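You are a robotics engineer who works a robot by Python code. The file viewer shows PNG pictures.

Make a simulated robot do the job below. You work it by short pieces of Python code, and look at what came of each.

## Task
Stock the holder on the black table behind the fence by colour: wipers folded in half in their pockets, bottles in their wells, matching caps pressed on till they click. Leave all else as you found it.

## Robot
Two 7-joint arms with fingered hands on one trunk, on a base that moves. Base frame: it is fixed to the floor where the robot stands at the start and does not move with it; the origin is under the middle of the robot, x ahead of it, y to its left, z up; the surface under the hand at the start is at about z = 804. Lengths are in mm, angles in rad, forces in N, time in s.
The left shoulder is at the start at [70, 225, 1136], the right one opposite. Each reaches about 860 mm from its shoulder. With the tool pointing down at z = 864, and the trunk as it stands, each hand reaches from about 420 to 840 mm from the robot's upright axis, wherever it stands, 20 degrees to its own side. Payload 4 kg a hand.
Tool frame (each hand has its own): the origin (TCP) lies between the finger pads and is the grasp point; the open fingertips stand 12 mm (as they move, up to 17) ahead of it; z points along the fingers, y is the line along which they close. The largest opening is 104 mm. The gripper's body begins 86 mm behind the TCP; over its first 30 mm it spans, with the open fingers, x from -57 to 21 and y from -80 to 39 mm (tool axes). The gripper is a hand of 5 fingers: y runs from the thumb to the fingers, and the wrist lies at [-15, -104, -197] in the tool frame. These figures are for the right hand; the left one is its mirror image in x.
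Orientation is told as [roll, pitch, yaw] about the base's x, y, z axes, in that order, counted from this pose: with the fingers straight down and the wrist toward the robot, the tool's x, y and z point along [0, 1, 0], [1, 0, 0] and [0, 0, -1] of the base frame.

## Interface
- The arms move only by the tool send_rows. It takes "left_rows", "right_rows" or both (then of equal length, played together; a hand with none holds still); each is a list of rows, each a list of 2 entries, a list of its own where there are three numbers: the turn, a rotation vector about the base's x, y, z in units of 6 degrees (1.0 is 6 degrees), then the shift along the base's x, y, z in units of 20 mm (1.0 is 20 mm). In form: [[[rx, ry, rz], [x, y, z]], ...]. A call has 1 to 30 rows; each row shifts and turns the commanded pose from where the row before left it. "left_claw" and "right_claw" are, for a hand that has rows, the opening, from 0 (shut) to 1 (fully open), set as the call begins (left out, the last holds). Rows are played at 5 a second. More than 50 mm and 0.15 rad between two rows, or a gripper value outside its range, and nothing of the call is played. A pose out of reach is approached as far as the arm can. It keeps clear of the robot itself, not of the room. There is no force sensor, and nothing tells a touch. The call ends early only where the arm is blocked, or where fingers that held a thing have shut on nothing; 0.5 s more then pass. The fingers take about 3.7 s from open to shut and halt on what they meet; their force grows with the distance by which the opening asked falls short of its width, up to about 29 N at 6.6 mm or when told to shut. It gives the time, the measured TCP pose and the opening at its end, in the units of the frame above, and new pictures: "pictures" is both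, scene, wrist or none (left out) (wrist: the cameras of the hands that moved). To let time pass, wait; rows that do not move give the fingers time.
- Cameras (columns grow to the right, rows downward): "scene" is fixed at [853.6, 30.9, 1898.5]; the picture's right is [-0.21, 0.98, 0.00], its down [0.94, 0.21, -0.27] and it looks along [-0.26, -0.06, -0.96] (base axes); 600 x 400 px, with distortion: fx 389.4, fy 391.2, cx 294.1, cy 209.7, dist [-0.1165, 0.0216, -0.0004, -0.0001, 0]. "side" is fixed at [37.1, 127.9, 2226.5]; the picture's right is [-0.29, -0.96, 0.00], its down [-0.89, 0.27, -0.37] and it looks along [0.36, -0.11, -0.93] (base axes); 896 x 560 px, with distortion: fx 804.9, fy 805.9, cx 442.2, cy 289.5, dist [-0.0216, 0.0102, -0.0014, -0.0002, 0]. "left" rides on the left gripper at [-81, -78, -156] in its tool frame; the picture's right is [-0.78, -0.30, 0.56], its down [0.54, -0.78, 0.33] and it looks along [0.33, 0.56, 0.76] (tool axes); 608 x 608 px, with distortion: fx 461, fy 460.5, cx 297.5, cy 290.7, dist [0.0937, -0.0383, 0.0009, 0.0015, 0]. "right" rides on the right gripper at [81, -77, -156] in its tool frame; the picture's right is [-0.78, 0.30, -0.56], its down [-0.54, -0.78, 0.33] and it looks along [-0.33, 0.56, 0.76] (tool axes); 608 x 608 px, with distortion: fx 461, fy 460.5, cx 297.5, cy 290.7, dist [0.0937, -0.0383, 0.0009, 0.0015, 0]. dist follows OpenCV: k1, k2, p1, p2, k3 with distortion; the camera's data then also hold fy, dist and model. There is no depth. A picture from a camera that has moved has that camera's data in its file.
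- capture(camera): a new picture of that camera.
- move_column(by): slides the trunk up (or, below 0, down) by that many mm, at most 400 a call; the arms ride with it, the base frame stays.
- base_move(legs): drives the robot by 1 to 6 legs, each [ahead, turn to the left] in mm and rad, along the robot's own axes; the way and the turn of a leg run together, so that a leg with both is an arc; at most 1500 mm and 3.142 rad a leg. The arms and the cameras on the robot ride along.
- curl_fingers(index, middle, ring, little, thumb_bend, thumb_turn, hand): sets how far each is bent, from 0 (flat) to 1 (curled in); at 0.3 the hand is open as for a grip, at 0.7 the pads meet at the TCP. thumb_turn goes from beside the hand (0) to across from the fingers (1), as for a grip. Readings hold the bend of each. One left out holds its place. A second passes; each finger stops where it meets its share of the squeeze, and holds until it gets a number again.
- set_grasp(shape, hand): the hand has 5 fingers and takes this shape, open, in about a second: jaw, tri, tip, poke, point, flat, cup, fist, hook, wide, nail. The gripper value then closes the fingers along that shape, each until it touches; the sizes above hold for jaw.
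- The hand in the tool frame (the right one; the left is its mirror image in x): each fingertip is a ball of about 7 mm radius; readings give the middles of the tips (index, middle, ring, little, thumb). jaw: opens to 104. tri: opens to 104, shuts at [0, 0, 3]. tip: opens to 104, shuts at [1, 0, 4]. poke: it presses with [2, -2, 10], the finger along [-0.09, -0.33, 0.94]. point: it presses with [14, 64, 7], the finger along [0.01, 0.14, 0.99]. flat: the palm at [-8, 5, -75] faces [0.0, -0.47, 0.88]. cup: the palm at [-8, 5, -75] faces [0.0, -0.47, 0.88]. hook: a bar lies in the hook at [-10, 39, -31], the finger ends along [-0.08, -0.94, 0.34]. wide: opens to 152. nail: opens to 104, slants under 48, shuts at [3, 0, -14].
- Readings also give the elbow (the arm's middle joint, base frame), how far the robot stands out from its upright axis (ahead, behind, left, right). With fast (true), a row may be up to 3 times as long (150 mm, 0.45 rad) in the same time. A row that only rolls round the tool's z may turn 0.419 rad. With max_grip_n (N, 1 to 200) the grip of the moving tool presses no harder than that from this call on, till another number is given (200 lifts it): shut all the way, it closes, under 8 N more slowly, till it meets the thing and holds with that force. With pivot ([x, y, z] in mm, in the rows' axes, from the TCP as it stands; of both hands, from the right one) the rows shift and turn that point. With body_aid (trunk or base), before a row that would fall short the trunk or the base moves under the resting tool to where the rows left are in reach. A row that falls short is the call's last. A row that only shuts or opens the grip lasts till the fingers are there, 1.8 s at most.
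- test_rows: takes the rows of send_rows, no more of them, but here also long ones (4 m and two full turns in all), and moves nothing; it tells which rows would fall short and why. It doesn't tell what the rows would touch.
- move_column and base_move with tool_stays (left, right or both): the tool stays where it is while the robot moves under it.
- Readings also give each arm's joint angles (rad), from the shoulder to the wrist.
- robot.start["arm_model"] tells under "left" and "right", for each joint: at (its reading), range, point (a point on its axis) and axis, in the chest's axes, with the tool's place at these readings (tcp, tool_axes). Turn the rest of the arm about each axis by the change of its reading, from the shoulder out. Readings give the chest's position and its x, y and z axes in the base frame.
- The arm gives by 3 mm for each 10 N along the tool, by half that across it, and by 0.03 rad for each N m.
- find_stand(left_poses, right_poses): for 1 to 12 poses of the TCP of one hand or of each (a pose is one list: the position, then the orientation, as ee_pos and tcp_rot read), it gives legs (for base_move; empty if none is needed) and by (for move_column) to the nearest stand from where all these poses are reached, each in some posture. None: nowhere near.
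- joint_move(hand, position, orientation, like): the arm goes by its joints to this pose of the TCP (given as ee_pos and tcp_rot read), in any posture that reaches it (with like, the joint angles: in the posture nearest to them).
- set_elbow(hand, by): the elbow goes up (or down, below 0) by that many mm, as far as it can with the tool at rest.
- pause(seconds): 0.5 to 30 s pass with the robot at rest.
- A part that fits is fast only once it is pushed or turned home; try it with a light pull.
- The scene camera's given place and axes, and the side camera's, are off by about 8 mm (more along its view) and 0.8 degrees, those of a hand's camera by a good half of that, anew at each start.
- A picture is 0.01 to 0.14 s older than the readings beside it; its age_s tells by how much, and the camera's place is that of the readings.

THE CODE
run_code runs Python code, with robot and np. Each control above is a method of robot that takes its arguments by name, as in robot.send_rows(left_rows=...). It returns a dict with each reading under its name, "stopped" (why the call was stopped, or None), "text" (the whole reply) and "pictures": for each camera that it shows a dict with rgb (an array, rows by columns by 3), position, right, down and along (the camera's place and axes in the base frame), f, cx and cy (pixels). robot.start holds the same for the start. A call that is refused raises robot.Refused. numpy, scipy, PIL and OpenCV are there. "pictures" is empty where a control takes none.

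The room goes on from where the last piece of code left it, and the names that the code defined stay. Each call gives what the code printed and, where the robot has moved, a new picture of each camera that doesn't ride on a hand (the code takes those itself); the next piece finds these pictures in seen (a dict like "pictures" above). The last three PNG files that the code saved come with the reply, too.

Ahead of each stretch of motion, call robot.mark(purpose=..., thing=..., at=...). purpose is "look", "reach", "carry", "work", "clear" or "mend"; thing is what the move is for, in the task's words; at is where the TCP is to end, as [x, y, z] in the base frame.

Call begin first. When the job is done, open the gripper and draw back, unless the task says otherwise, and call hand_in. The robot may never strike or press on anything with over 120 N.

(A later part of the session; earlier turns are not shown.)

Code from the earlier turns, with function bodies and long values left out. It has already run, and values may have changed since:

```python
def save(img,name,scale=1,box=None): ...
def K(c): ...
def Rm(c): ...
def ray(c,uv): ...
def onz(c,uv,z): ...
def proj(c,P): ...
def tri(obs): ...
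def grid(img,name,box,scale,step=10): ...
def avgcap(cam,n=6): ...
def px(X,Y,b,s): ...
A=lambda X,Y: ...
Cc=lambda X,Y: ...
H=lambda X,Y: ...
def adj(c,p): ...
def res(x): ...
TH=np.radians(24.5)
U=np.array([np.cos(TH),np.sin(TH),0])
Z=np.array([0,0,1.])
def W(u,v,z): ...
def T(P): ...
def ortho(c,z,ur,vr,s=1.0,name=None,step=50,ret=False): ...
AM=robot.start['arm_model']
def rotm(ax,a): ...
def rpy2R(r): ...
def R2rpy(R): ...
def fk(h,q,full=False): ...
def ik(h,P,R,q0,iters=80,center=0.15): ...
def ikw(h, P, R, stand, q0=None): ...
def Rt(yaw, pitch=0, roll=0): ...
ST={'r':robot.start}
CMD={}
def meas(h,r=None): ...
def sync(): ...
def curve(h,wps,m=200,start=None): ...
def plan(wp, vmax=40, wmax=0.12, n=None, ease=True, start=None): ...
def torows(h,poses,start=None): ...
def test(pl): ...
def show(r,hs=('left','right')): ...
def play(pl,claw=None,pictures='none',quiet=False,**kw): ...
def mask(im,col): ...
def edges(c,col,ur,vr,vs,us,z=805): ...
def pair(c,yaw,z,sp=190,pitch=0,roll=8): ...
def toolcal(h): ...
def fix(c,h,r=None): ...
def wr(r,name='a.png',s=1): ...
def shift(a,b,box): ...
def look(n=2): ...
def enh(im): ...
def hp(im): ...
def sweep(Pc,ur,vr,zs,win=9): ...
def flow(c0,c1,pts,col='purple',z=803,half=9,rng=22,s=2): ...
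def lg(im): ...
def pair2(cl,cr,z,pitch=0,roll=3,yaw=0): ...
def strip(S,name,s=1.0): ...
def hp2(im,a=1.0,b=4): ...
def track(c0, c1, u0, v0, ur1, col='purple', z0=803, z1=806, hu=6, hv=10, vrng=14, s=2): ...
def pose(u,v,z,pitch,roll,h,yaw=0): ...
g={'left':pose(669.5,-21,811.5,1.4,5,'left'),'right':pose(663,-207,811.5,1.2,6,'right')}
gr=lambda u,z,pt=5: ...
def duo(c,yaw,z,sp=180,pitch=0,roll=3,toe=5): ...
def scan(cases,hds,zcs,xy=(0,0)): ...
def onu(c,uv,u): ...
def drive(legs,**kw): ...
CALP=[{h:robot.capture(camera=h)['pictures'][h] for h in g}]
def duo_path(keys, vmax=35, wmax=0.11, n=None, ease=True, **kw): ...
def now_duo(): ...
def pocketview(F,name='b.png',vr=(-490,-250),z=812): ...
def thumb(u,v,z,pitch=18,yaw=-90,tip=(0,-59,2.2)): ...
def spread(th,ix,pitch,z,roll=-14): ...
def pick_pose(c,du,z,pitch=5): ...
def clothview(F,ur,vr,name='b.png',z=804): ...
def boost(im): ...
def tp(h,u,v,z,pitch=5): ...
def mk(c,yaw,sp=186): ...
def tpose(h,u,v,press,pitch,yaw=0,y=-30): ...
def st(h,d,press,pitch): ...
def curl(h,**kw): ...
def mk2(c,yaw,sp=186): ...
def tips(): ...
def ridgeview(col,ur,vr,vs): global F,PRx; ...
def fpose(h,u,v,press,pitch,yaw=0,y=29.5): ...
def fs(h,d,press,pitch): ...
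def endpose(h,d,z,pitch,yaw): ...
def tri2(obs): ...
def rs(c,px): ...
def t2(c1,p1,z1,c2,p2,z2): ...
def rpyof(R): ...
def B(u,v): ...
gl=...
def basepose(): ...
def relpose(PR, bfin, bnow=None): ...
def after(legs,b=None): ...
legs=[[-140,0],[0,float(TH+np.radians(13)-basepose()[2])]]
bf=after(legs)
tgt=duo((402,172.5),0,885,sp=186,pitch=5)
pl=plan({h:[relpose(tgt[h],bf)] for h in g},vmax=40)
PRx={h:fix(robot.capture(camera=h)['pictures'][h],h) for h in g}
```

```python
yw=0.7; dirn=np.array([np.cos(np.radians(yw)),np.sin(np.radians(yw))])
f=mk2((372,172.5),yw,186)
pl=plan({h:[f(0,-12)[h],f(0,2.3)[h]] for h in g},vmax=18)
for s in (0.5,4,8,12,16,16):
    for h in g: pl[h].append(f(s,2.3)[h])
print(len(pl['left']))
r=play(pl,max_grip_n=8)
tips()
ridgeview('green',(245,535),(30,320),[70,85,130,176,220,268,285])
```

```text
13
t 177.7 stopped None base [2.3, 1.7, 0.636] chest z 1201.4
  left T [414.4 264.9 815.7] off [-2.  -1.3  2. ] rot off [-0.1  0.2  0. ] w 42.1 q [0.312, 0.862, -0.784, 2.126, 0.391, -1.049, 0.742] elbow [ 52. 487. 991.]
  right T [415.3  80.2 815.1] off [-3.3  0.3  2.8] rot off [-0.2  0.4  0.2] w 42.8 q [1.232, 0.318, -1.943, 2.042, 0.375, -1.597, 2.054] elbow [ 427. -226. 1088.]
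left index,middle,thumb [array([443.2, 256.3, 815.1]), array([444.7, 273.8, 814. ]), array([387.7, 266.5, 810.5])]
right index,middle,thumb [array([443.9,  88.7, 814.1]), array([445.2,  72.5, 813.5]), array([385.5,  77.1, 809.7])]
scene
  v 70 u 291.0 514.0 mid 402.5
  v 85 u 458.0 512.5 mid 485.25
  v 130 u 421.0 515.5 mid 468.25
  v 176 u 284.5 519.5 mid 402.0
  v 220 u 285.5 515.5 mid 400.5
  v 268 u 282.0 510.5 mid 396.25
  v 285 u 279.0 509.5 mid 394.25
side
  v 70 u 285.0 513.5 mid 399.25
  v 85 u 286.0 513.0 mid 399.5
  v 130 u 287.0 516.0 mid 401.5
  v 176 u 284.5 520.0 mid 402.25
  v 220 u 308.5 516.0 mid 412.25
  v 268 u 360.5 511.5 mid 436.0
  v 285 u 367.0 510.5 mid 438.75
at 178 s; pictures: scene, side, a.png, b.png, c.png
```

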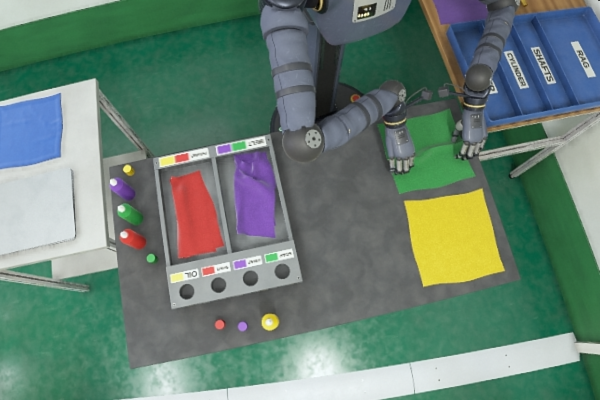

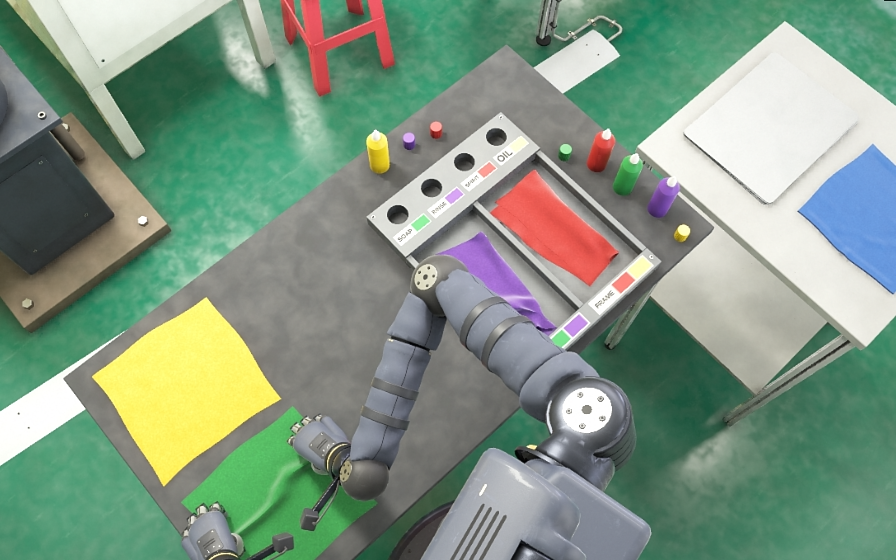

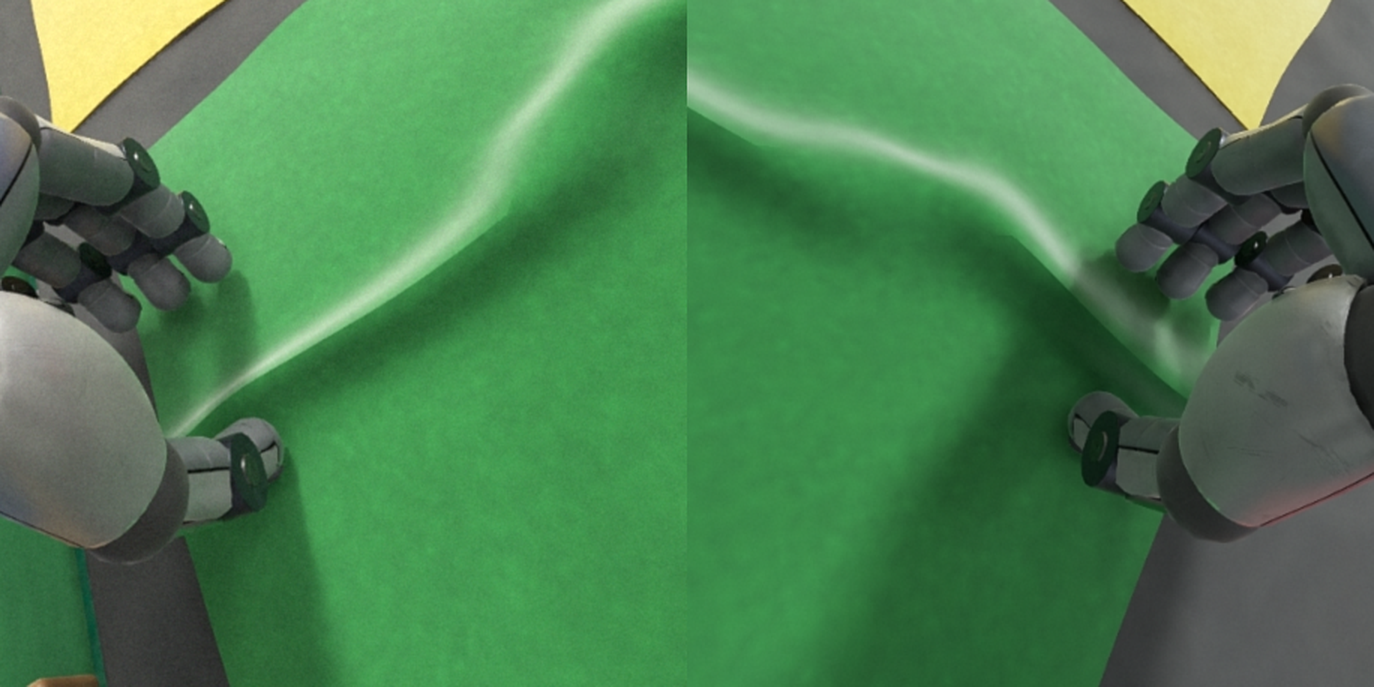

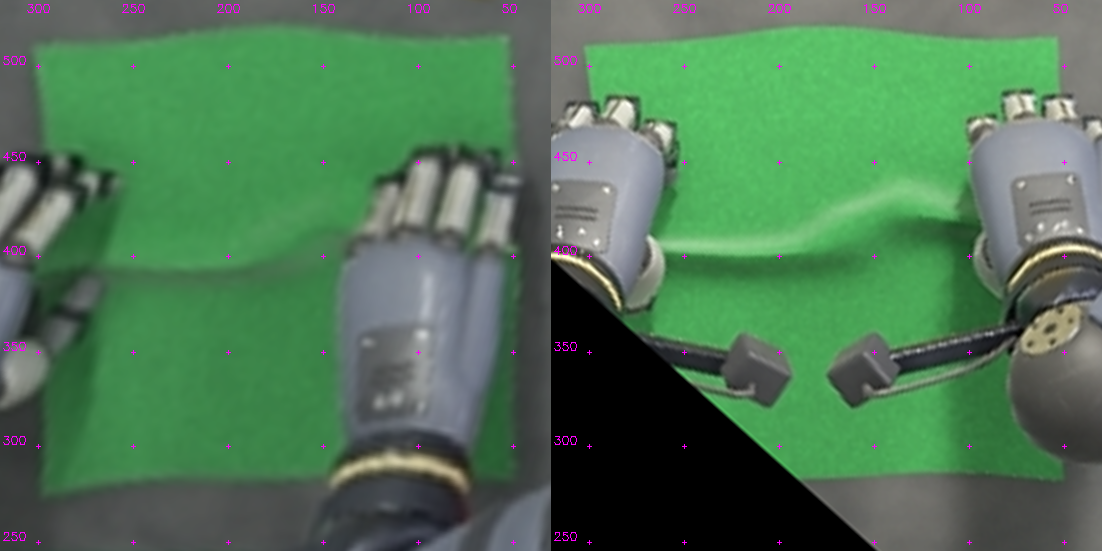

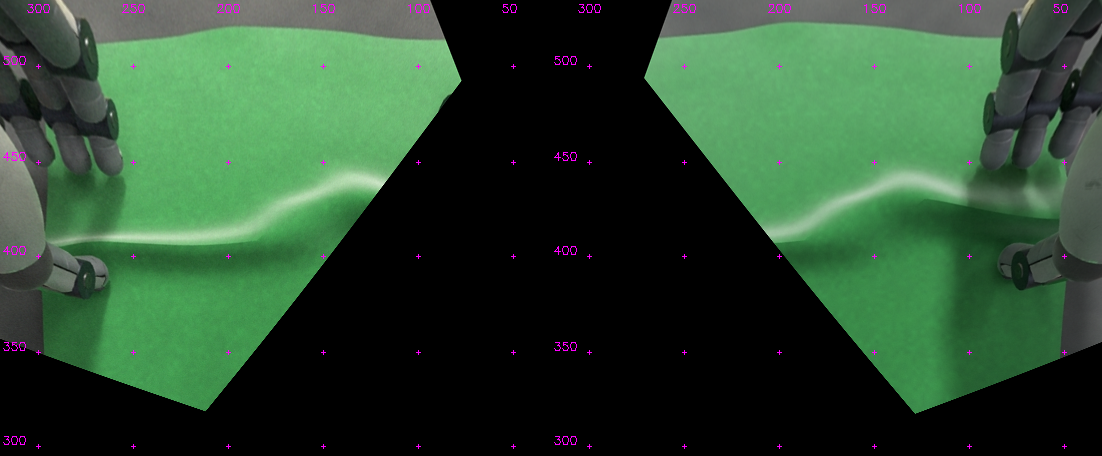

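```python
def thumb_now(h):
    p,R=meas(h); return T(p+R@np.array(ST['r'][h+'_fingertips'][4]))
TV={'left':172.5+93+2.6+0.2,'right':172.5-93-2.6+0.2}
def closeplan(u0,u1,y0,y1,p0,p1,press,nrows,extra=1,v=None):
    pl={h:[] for h in u0}
    for h in u0:
        n=(abs(y1[h]-y0[h])/14)/0.2
        for i in range(nrows+extra):
            a=min(1,(i+1)/n) if n>0 else 1; b=min(1,(i+1)/nrows)
            pl[h].append(tpose(h,u0[h]+(u1[h]-u0[h])*a,(v or TV)[h],press,p0[h]+(p1[h]-p0[h])*b,yw,y0[h]+(y1[h]-y0[h])*a))
    return pl
for h in g:
    P,R=CMD[h]; print(h,T(P+R@np.array([0,-30,3.])).round(1),thumb_now(h).round(1))
LR=lambda a,b:{'left':a,'right':b}
pl=closeplan(LR(386.8,389.2),LR(390,400),LR(-30,-30),LR(-19,-19),LR(5,5),LR(6,6),2.0,4,1,v=LR(268.3,77.1))
r=play(pl,{'left':0.215,'right':0.215},max_grip_n=10)
tips()
ridgeview('green',(245,535),(30,320),[70,85,130,176,220,268,285])
```

```text
left [386.8 268.3 808.1] [387.7 266.5 810.5]
right [389.2  77.1 806.7] [385.5  77.1 809.7]
t 179.6 stopped None base [2.3, 1.7, 0.636] chest z 1201.5
  left T [407.5 266.4 815.2] off [-1.1 -0.6  1.8] rot off [ 0.2  0.  -0. ] w 22.1 q [0.276, 0.881, -0.775, 2.152, 0.351, -1.025, 0.763] elbow [ 42. 490. 993.]
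  right T [416.5  79.6 814.8] off [-2.   0.8  2.8] rot off [-0.1  0.2  0.2] w 23.5 q [1.229, 0.314, -1.951, 2.044, 0.351, -1.611, 2.061] elbow [ 426. -225. 1087.]
left index,middle,thumb [array([424.8, 258.7, 813.1]), array([425.7, 275.9, 812.9]), array([388.9, 266.3, 810.3])]
right index,middle,thumb [array([433.9,  87.7, 813.2]), array([435.6,  70. , 812.9]), array([395.5,  77.6, 809.7])]
scene
  v 70 u 289.5 513.5 mid 401.5
  v 85 u 447.5 513.0 mid 480.25
  v 130 u 417.5 515.5 mid 466.5
  v 176 u 285.5 519.0 mid 402.25
  v 220 u 286.0 515.0 mid 400.5
  v 268 u 281.0 510.5 mid 395.75
  v 285 u 279.0 509.5 mid 394.25
side
  v 70 u 286.5 513.5 mid 400.0
  v 85 u 287.5 513.0 mid 400.25
  v 130 u 288.5 516.0 mid 402.25
  v 176 u 285.5 520.0 mid 402.75
  v 220 u 308.5 516.0 mid 412.25
  v 268 u 351.5 511.5 mid 431.5
  v 285 u 469.0 510.5 mid 489.75
at 180 s; pictures: scene, side, a.png, b.png, c.png
```

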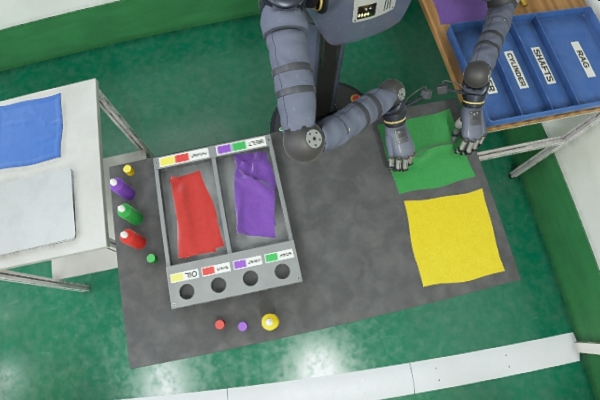

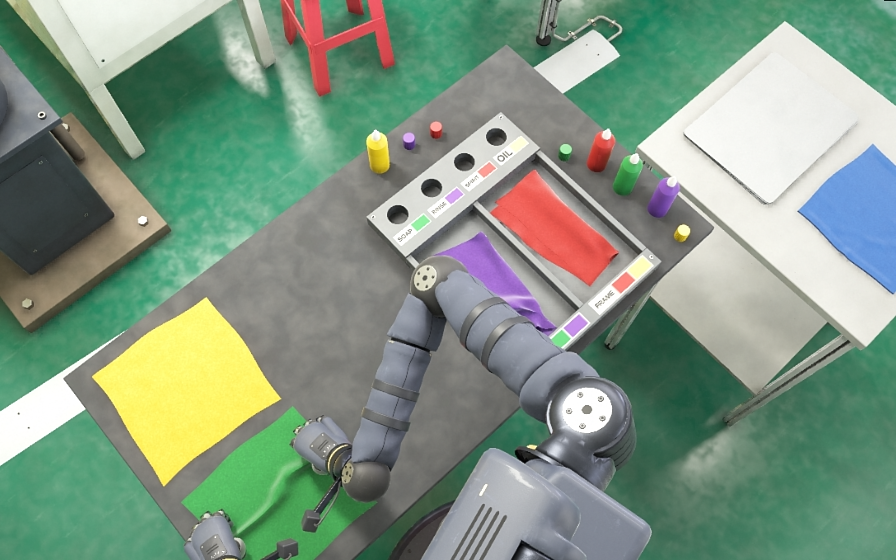

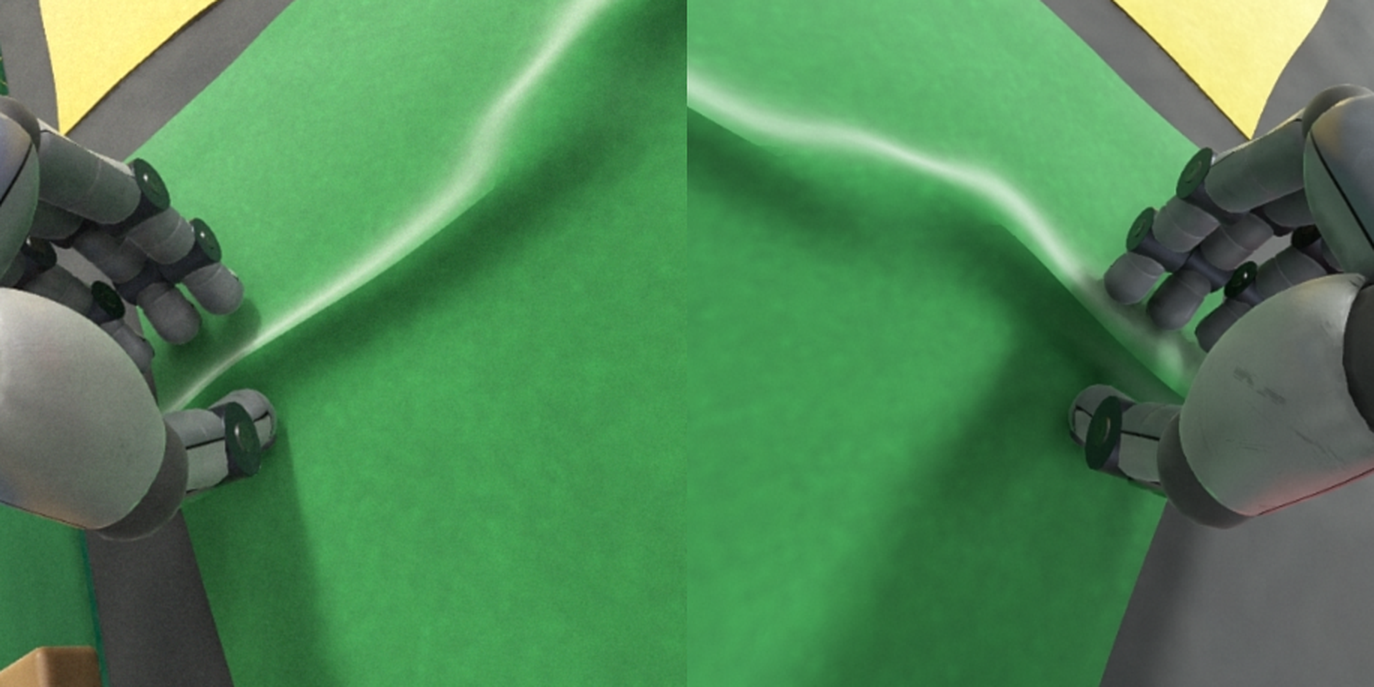

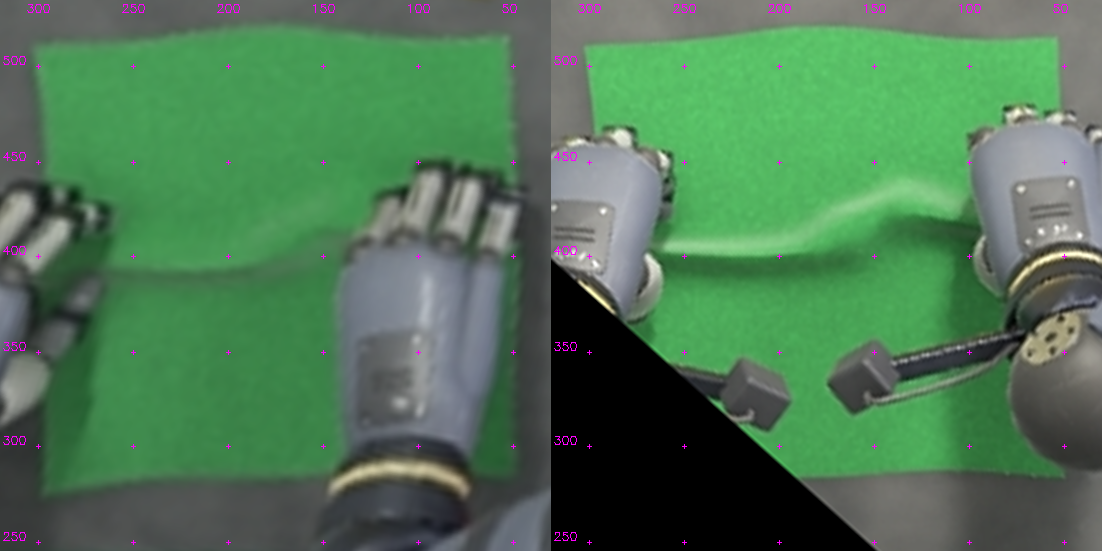

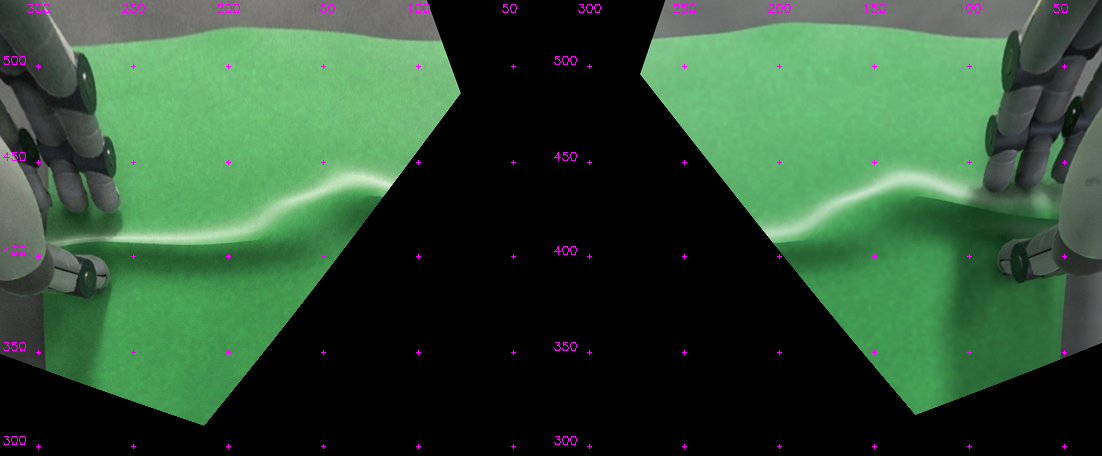

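```python
pl=closeplan(LR(390,400),LR(400,422),LR(-19,-19),LR(-7,-7),LR(6,6),LR(10,10),2.0,4,5,v=LR(268.3,77.1))
for h in g:
    for i in (0,1,2,3,4): print(h,T(pl[h][i][0]).round(1))
r=play(pl,{'left':0,'right':0},max_grip_n=9)
tips()
ridgeview('green',(245,535),(30,320),[70,85,130,176,220,268,285])
```

```text
left [408.  267.2 813.3]
left [407.5 267.4 813.2]
left [407.  267.7 813. ]
left [406.5 267.9 812.7]
left [406.4 267.9 812.6]
right [420.8  78.5 811.9]
right [423.1  78.3 811.8]
right [425.4  78.  811.6]
right [427.7  77.7 811.3]
right [428.4  77.6 811.2]
t 181.8 stopped None base [2.4, 1.8, 0.636] chest z 1201.7
  left T [405.1 267.2 816.6] off [-1.3 -0.7  4. ] rot off [ 0.1 -0.3 -0.1] w 0.0 q [0.206, 0.901, -0.752, 2.175, 0.251, -0.946, 0.803] elbow [ 26. 491. 994.]
  right T [425.6  78.1 815.1] off [-2.7  0.5  3.9] rot off [ 0.3  0.2 -0. ] w 0.0 q [1.232, 0.305, -1.99, 2.035, 0.279, -1.634, 2.093] elbow [ 426. -223. 1088.]
left index,middle,thumb [array([405.1, 260.5, 813.1]), array([407.4, 277.1, 813.2]), array([392.3, 266.7, 811.3])]
right index,middle,thumb [array([423.8,  84.8, 811.9]), array([424.5,  68.1, 812. ]), array([409.7,  77.8, 809.2])]
scene
  v 70 u 438.0 509.0 mid 473.5
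  v 85 u 440.0 509.0 mid 474.5
  v 130 u 413.5 511.5 mid 462.5
  v 176 u 294.0 515.0 mid 404.5
  v 220 u 293.0 508.5 mid 400.75
  v 268 u 287.5 498.0 mid 392.75
  v 285 u 283.5 499.0 mid 391.25
side
  v 70 u 480.0 509.5 mid 494.75
  v 85 u 299.5 509.0 mid 404.25
  v 130 u 298.0 512.0 mid 405.0
  v 176 u 293.0 515.0 mid 404.0
  v 220 u 330.0 509.5 mid 419.75
  v 268 u 351.5 501.5 mid 426.5
  v 285 u 452.0 500.0 mid 476.0
at 182 s; pictures: scene, side, a.png, b.png, c.png
```

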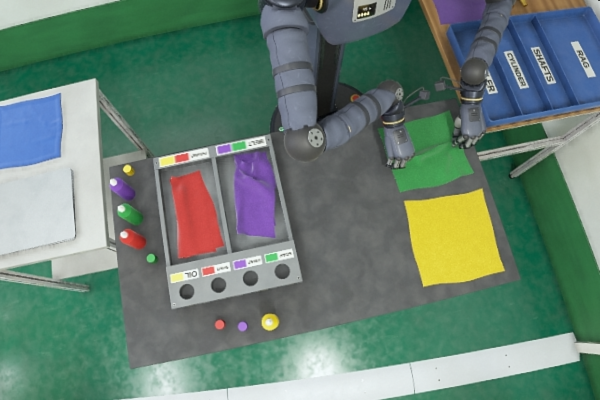

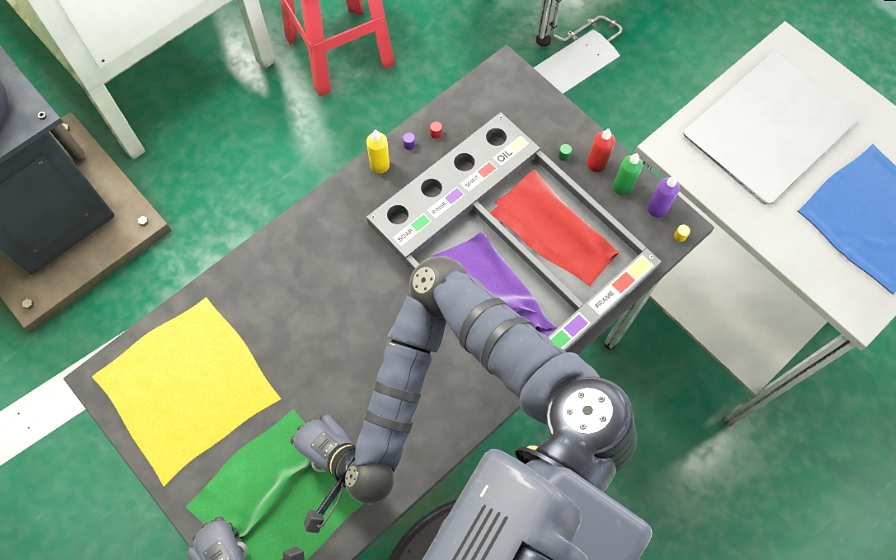

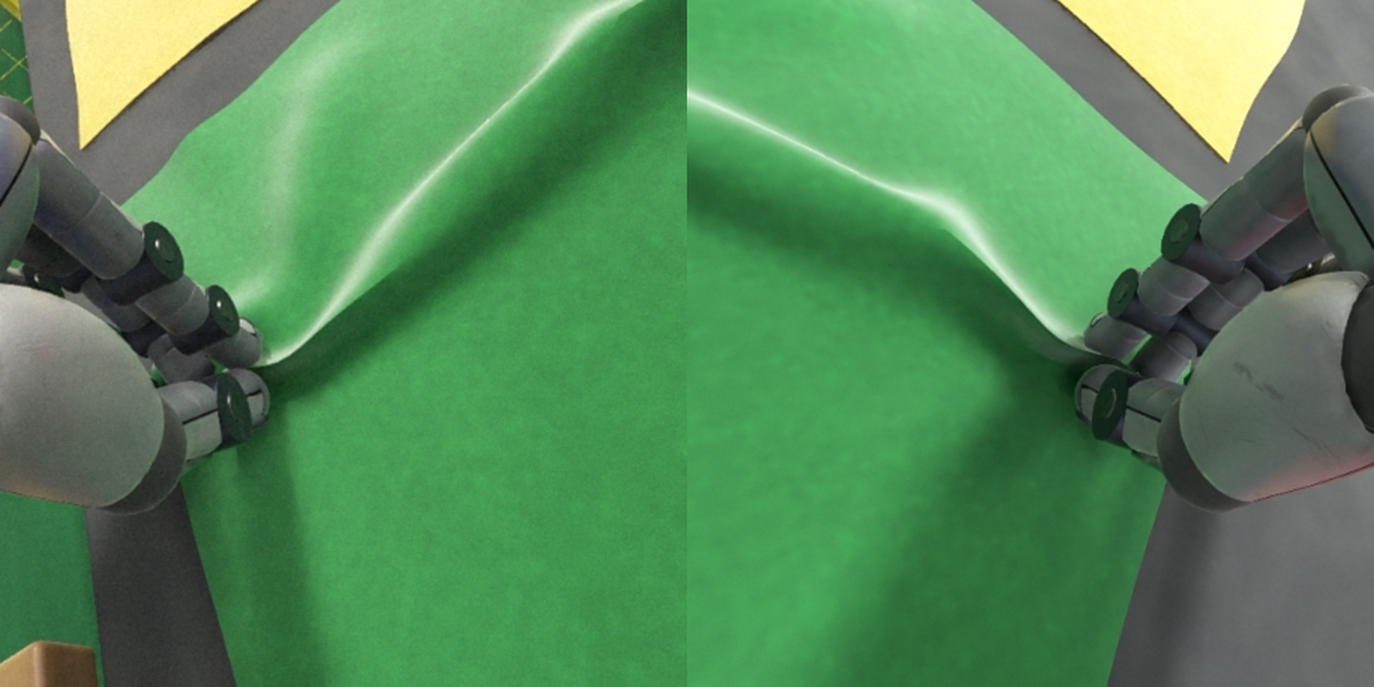

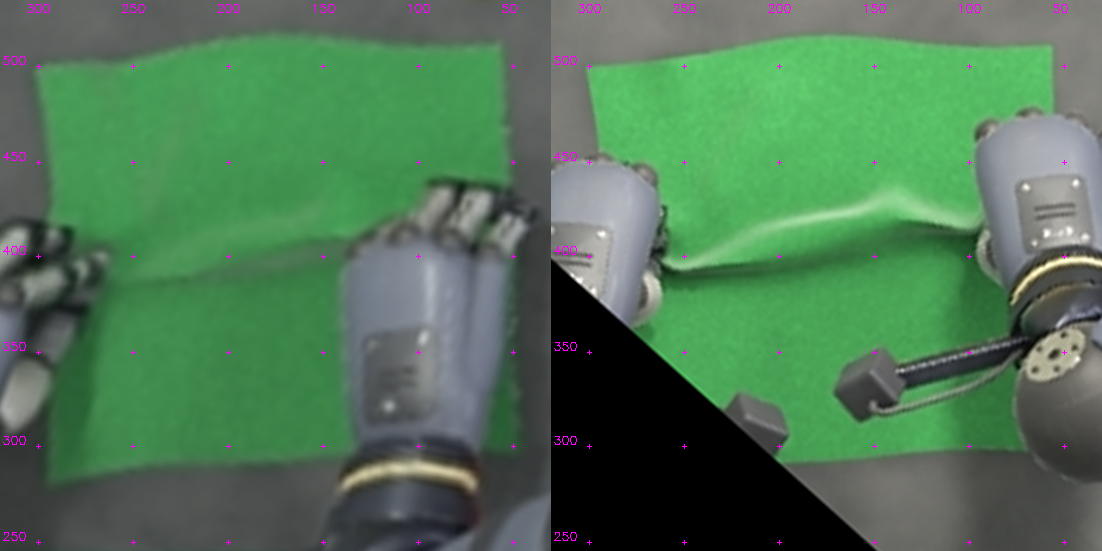

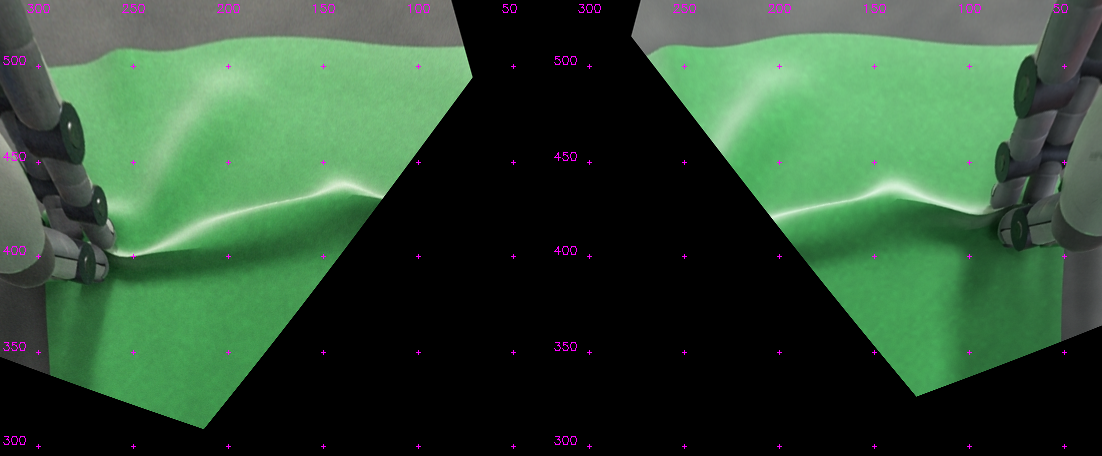

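```python
robot.mark(purpose='carry',thing='green wiper',at=[float(x) for x in W(405,267,862)])
wp={h:[(CMD[h][0]+Z*50-U*3,CMD[h][1])] for h in g}
pl=plan(wp,vmax=10)
r=play(pl,max_grip_n=12)
tips()
ridgeview('green',(245,535),(30,320),[70,85,130,176,220,268,285])
```

```text
t 183.9 stopped None base [2.3, 1.7, 0.636] chest z 1201.9
  left T [403.8 267.4 862.8] off [ 0.4 -0.5  0.2] rot off [-0.  -0.1 -0.1] w 0.0 q [0.269, 0.942, -0.712, 2.281, 0.353, -1.059, 0.799] elbow [  34.  502. 1009.]
  right T [425.4  77.5 861. ] off [ 0.1 -0.2 -0.2] rot off [ 0.2  0.  -0.2] w 0.0 q [1.302, 0.318, -1.922, 2.133, 0.368, -1.712, 2.063] elbow [ 433. -225. 1111.]
left index,middle,thumb [array([405.3, 259.5, 859.6]), array([406.1, 277.4, 859.4]), array([392.5, 267.2, 857.7])]
right index,middle,thumb [array([425.5,  83. , 858.3]), array([424.8,  66.9, 857.1]), array([411.6,  77.2, 856.2])]
scene
  v 70 u 313.0 493.0 mid 403.0
  v 85 u 421.0 493.0 mid 457.0
  v 130 u 405.5 496.5 mid 451.0
  v 176 u 309.0 500.0 mid 404.5
  v 220 u 308.5 494.5 mid 401.5
  v 268 u 304.0 487.0 mid 395.5
  v 285 u 300.5 486.0 mid 393.25
side
  v 85 u 313.5 492.5 mid 403.0
  v 130 u 312.5 496.5 mid 404.5
  v 176 u 308.5 500.5 mid 404.5
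  v 220 u 337.5 495.5 mid 416.5
  v 268 u 351.5 488.5 mid 420.0
  v 285 u 367.0 487.0 mid 427.0
at 184 s; pictures: scene, side, a.png, b.png, c.png
```

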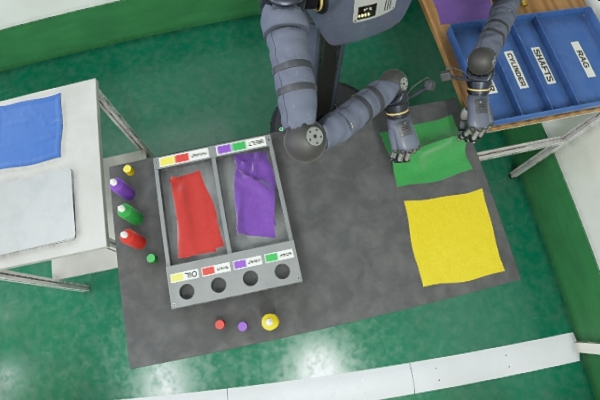

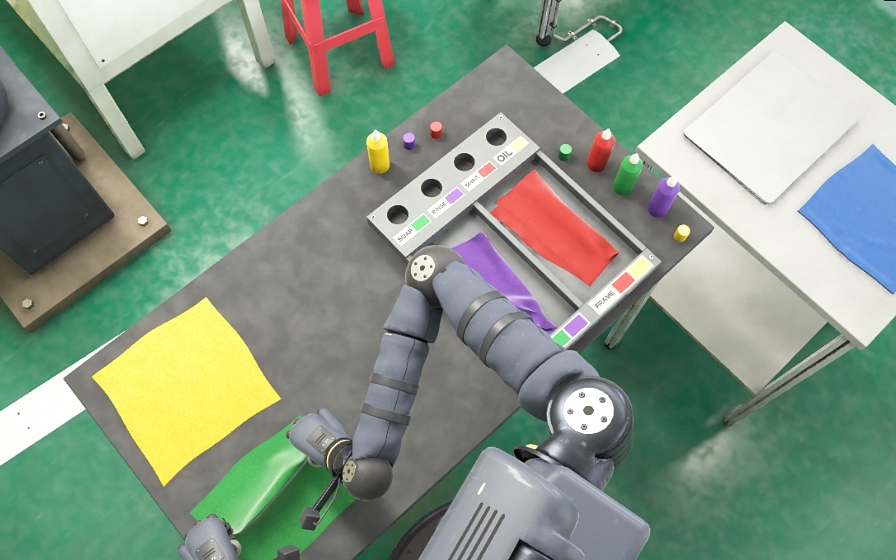

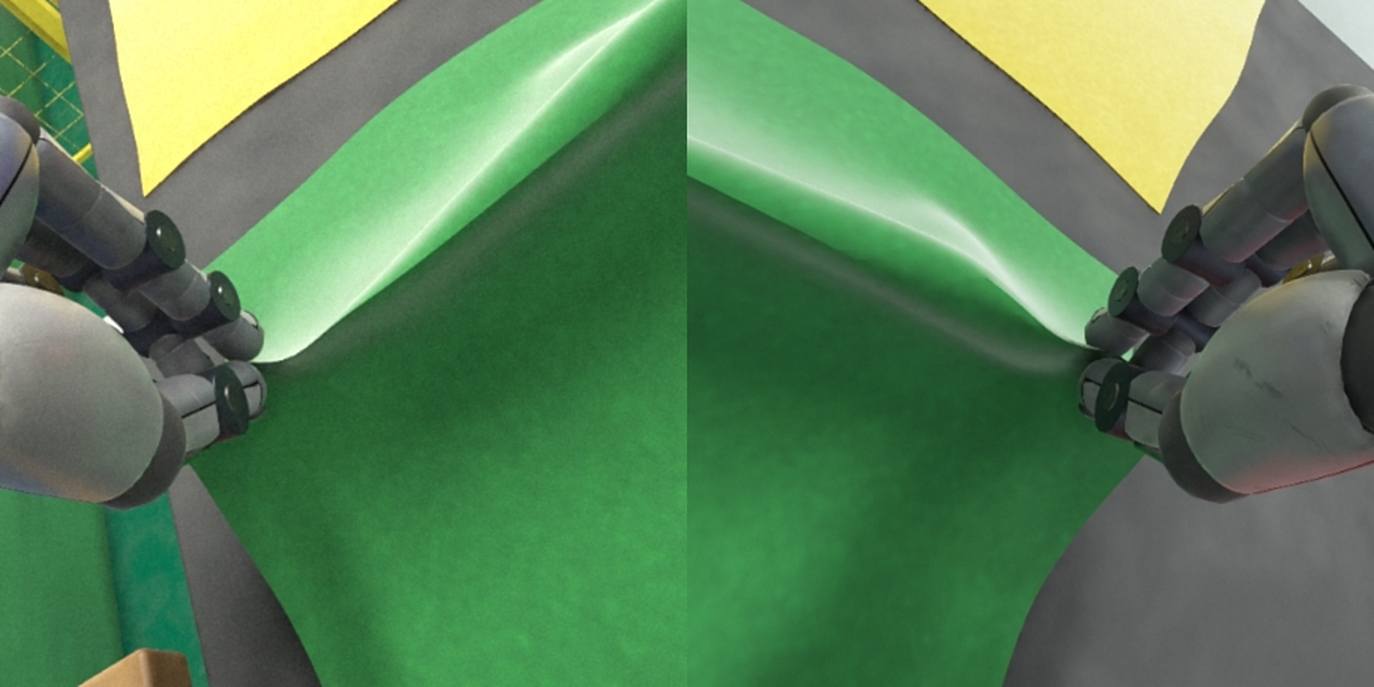

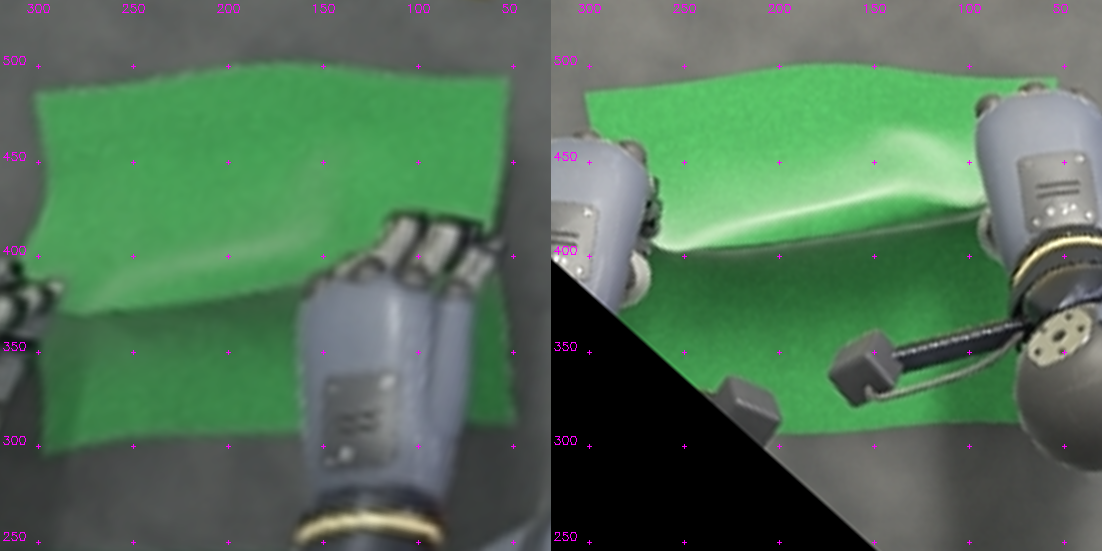

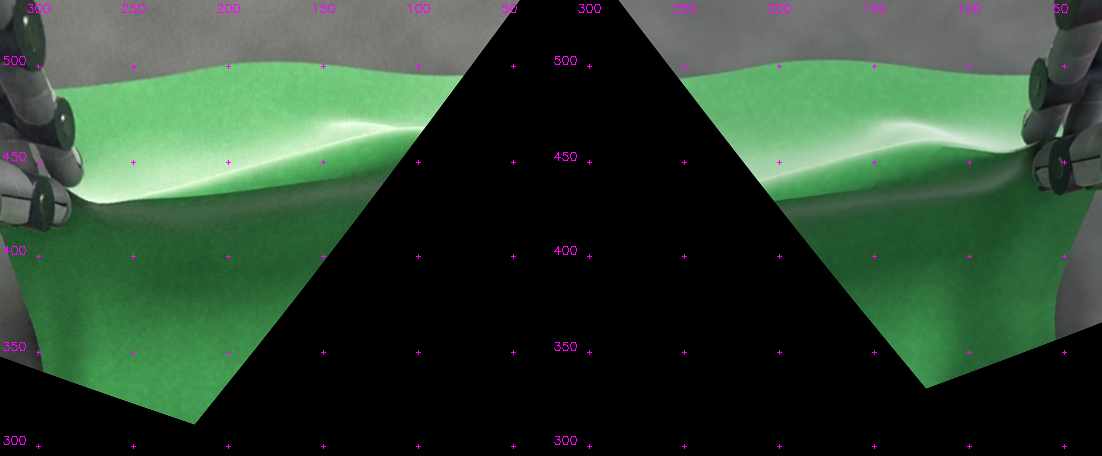

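```python
c=now_duo(); spg=float(np.linalg.norm((CMD['left'][0]-CMD['right'][0])[:2])); print(c,spg)
spg=190
robot.mark(purpose='carry',thing='green wiper',at=[float(x) for x in W(541,-322,842)])
k1=duo((412,c[1]),5,915,sp=spg,pitch=8); k2=duo((440,165),2,985,sp=spg,pitch=6)
pl=plan({h:[k1[h],k2[h]] for h in g},vmax=20)
_=test(pl); print(len(pl['left']))
g2={'a':duo((449,-480),-90,985,sp=spg,pitch=8),'b':duo((449,-470),-90,925,sp=spg,pitch=12),'c':duo((449,-400),-90,880,sp=spg,pitch=15),'end':duo((449,-322),-90,842,sp=spg,pitch=15),'end20':duo((449,-322),-90,842,sp=spg,pitch=22),'up':duo((449,-315),-90,900,sp=spg,pitch=5)}
scan(g2,[-42,-46,-50,-54],[1200],xy=(2,2))
```

```text
(np.float64(414.36019278455615), np.float64(172.77770827995658), np.float64(6.5914718254750015), np.float64(861.8636623076407)) 191.55893907958068
every row is in reach
left fingertips at the last pose, as now bent (base frame): [[294.0, 412.0, 981.0], [286.0, 428.0, 981.0], [279.0, 444.0, 983.0], [275.0, 458.0, 995.0], [280.0, 413.0, 981.0]]
right fingertips at the last pose, as now bent (base frame): [[371.0, 253.0, 982.0], [379.0, 238.0, 981.0], [389.0, 224.0, 984.0], [398.0, 211.0, 995.0], [362.0, 242.0, 980.0]]
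9
chest 1200
a         -42:0.57j2/0.33j6 -46:0.70j2/0.33j6 -50:0.82j2/0.33j6 -54:0.94j2/0.33j6
b         -42:0.64j2/0.13j6 -46:0.76j2/0.14j6 -50:0.87j2/0.16j6 -54:0.99j2/0.19j6
c         -42:0.87j2/0.19j6 -46:0.98j2/0.14j6 -50:1.09j2/0.08j6 -54:1.07j4/0.06j6
end       -42:1.07j2/0.15j2 -46:1.03j4/0.14j2 -50:0.97j4/0.13j2 -54:0.91j4/0.12j2
end20     -42:1.09j4/0.15j2 -46:1.02j4/0.13j2 -50:0.96j4/0.11j2 -54:0.90j4/0.09j2
up        -42:1.02j6/0.29j6 -46:0.98j4/0.29j6 -50:0.91j4/0.28j6 -54:0.85j4/0.23j2
at 184 s; pictures: scene, side
```

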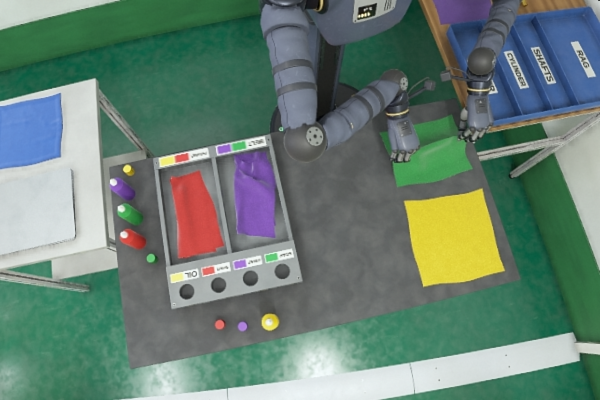

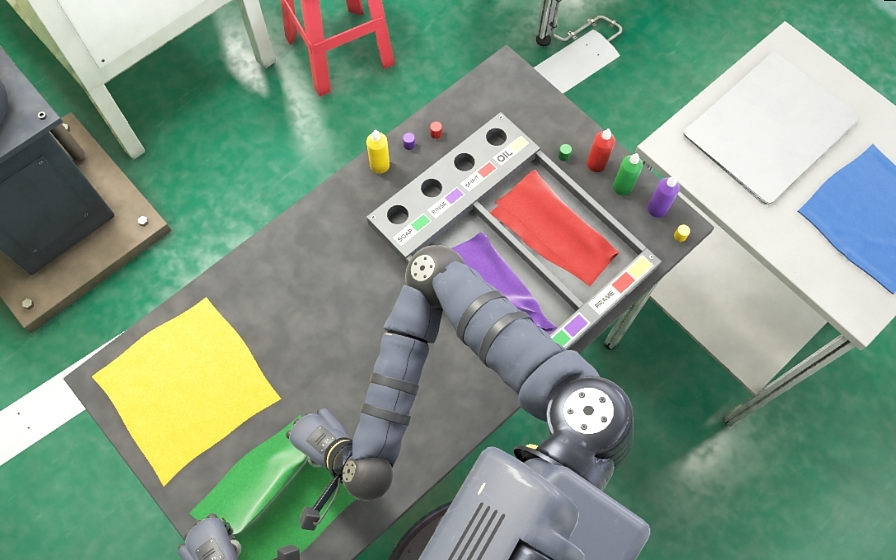

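```python
r=play(pl)
r=drive([[0,float(TH+np.radians(-45)-basepose()[2])]])
c=now_duo(); print(c)
PRx={h:fix(robot.capture(camera=h)['pictures'][h],h) for h in g}
save(np.hstack([PRx['left']['rgb'],PRx['right']['rgb']]),'a.png',1.1)
pl=duo_path([(c[0],c[1],c[2],c[3],6),(425,-400,-78,985,5),(447,-492,-90,975,5)],vmax=34,wmax=0.10,sp=spg)
lay=[(447,-492,-90,975,5),(447,-484,-90,935,6),(447,-462,-90,912,7),(447,-425,-90,897,8),(447,-380,-90,873,10),(447,-345,-90,851,12),(447,-324,-90,842,13)]
pl2=duo_path(lay,vmax=24,sp=spg)
_=test({h:pl[h]+pl2[h] for h in g}); print(len(pl['left']),len(pl2['left']))
```

```text
t 186.0 stopped None base [2.3, 1.7, 0.636] chest z 1201.2
  left T [437.  259.4 984.5] off [ 0.3 -0.5 -0.5] rot off [ 0.1  0.4 -0.1] w 0.0 q [0.681, 0.815, -0.646, 2.295, 0.719, -1.503, 0.745] elbow [ 130.  495. 1028.]
  right T [443.6  69.8 984.6] off [ 0.3 -0.2 -0.4] rot off [ 0.1  0.2 -0.1] w 0.0 q [1.532, 0.422, -1.651, 2.238, 0.761, -1.723, 1.887] elbow [ 443. -256. 1188.]
t 189.5 stopped None base [-1.1, -1.0, -0.349] chest z 1201.2
  left T [ 457.6 -221.3  984.3] off [0. 0. 0.] rot off [0. 0. 0.] w 0.0 q [0.679, 0.815, -0.646, 2.297, 0.719, -1.503, 0.747] elbow [ 485.  165. 1028.]
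  right T [ 303.  -331.3  984.5] off [0. 0. 0.] rot off [0. 0. 0.] w 0.0 q [1.531, 0.422, -1.651, 2.239, 0.759, -1.724, 1.887] elbow [  30. -510. 1187.]
(np.float64(380.3169025923901), np.float64(-276.2918133107286), np.float64(-54.5782102841831), np.float64(984.4))
every row is in reach
left fingertips at the last pose, as now bent (base frame): [[621.0, -75.0, 839.0], [638.0, -67.0, 839.0], [654.0, -62.0, 841.0], [667.0, -56.0, 853.0], [623.0, -61.0, 837.0]]
right fingertips at the last pose, as now bent (base frame): [[460.0, -147.0, 840.0], [445.0, -153.0, 839.0], [430.0, -163.0, 841.0], [417.0, -170.0, 853.0], [449.0, -137.0, 836.0]]
10 12
at 190 s; pictures: scene, side, a.png
```

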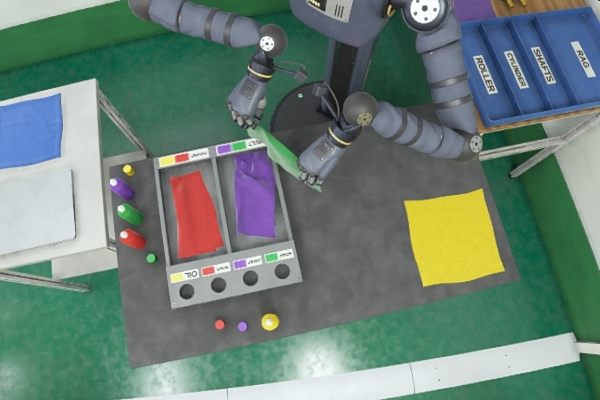

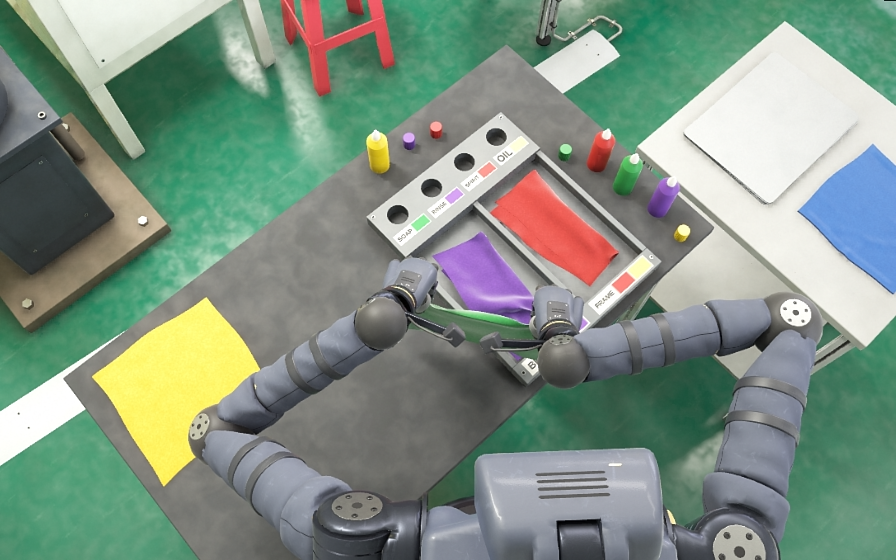

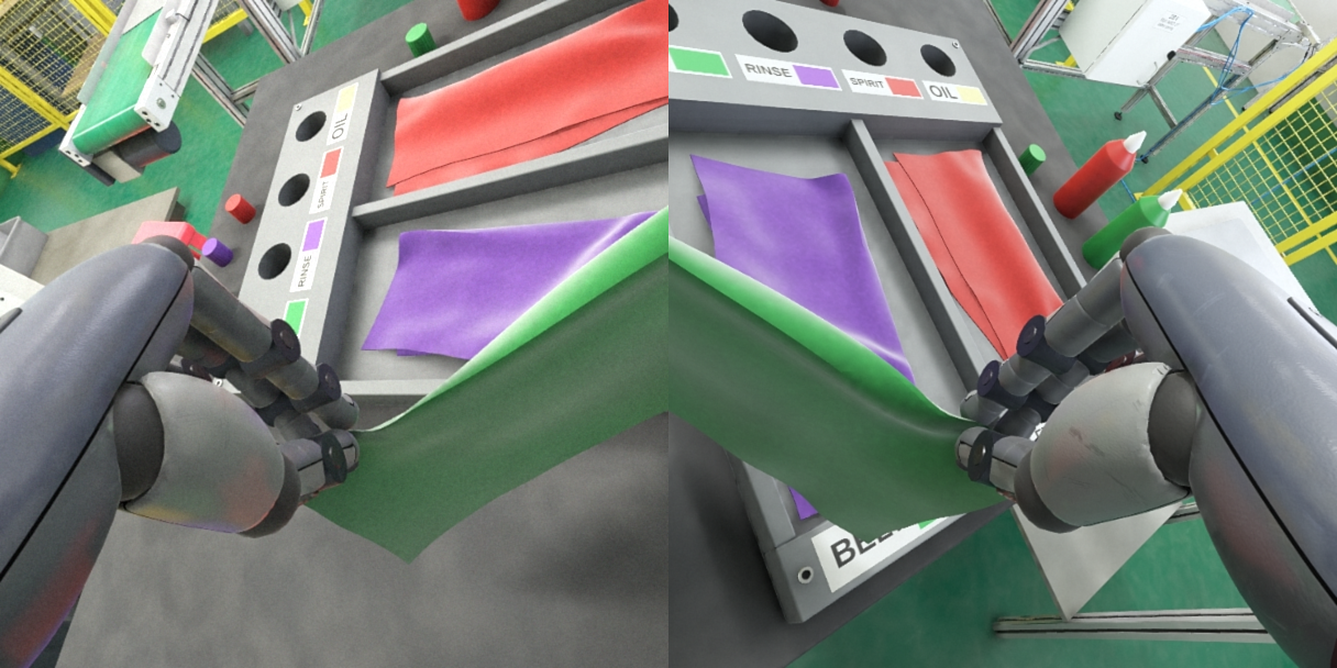

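```python
CALP.append(PRx)
pl=duo_path([(c[0],c[1],c[2],c[3],6),(425,-400,-78,985,5),(446,-480,-89.5,978,5),(447,-490,-90,956,5)],vmax=30,wmax=0.10,sp=spg)
r=play(pl)
PRx={h:fix(robot.capture(camera=h)['pictures'][h],h) for h in g}
save(np.hstack([PRx['left']['rgb'],PRx['right']['rgb']]),'a.png',1.1)
F=look(2); pocketview(F,vr=(-600,-340),z=830)
save(np.hstack([ortho(PRx[h],830,(270,620),(-600,-380),2.2) for h in g]),'c.png')
```

```text
t 193.0 stopped None base [-1.1, -1.0, -0.347] chest z 1200.1
  left T [ 541.5 -490.4  956.5] off [-0.5 -0.4  0.5] rot off [0.1 0.2 0.3] w 0.0 q [1.216, 0.113, -0.778, 0.756, 1.15, -1.126, -0.499] elbow [ 449.  -91. 1099.]
  right T [ 352.1 -490.7  955.7] off [ 0.1 -0.7 -0.3] rot off [-0.   0.   0.1] w 0.0 q [1.484, 0.394, -1.635, 1.674, 0.792, -1.747, 1.972] elbow [  39. -505. 1172.]
at 194 s; pictures: scene, side, a.png, b.png, c.png
```

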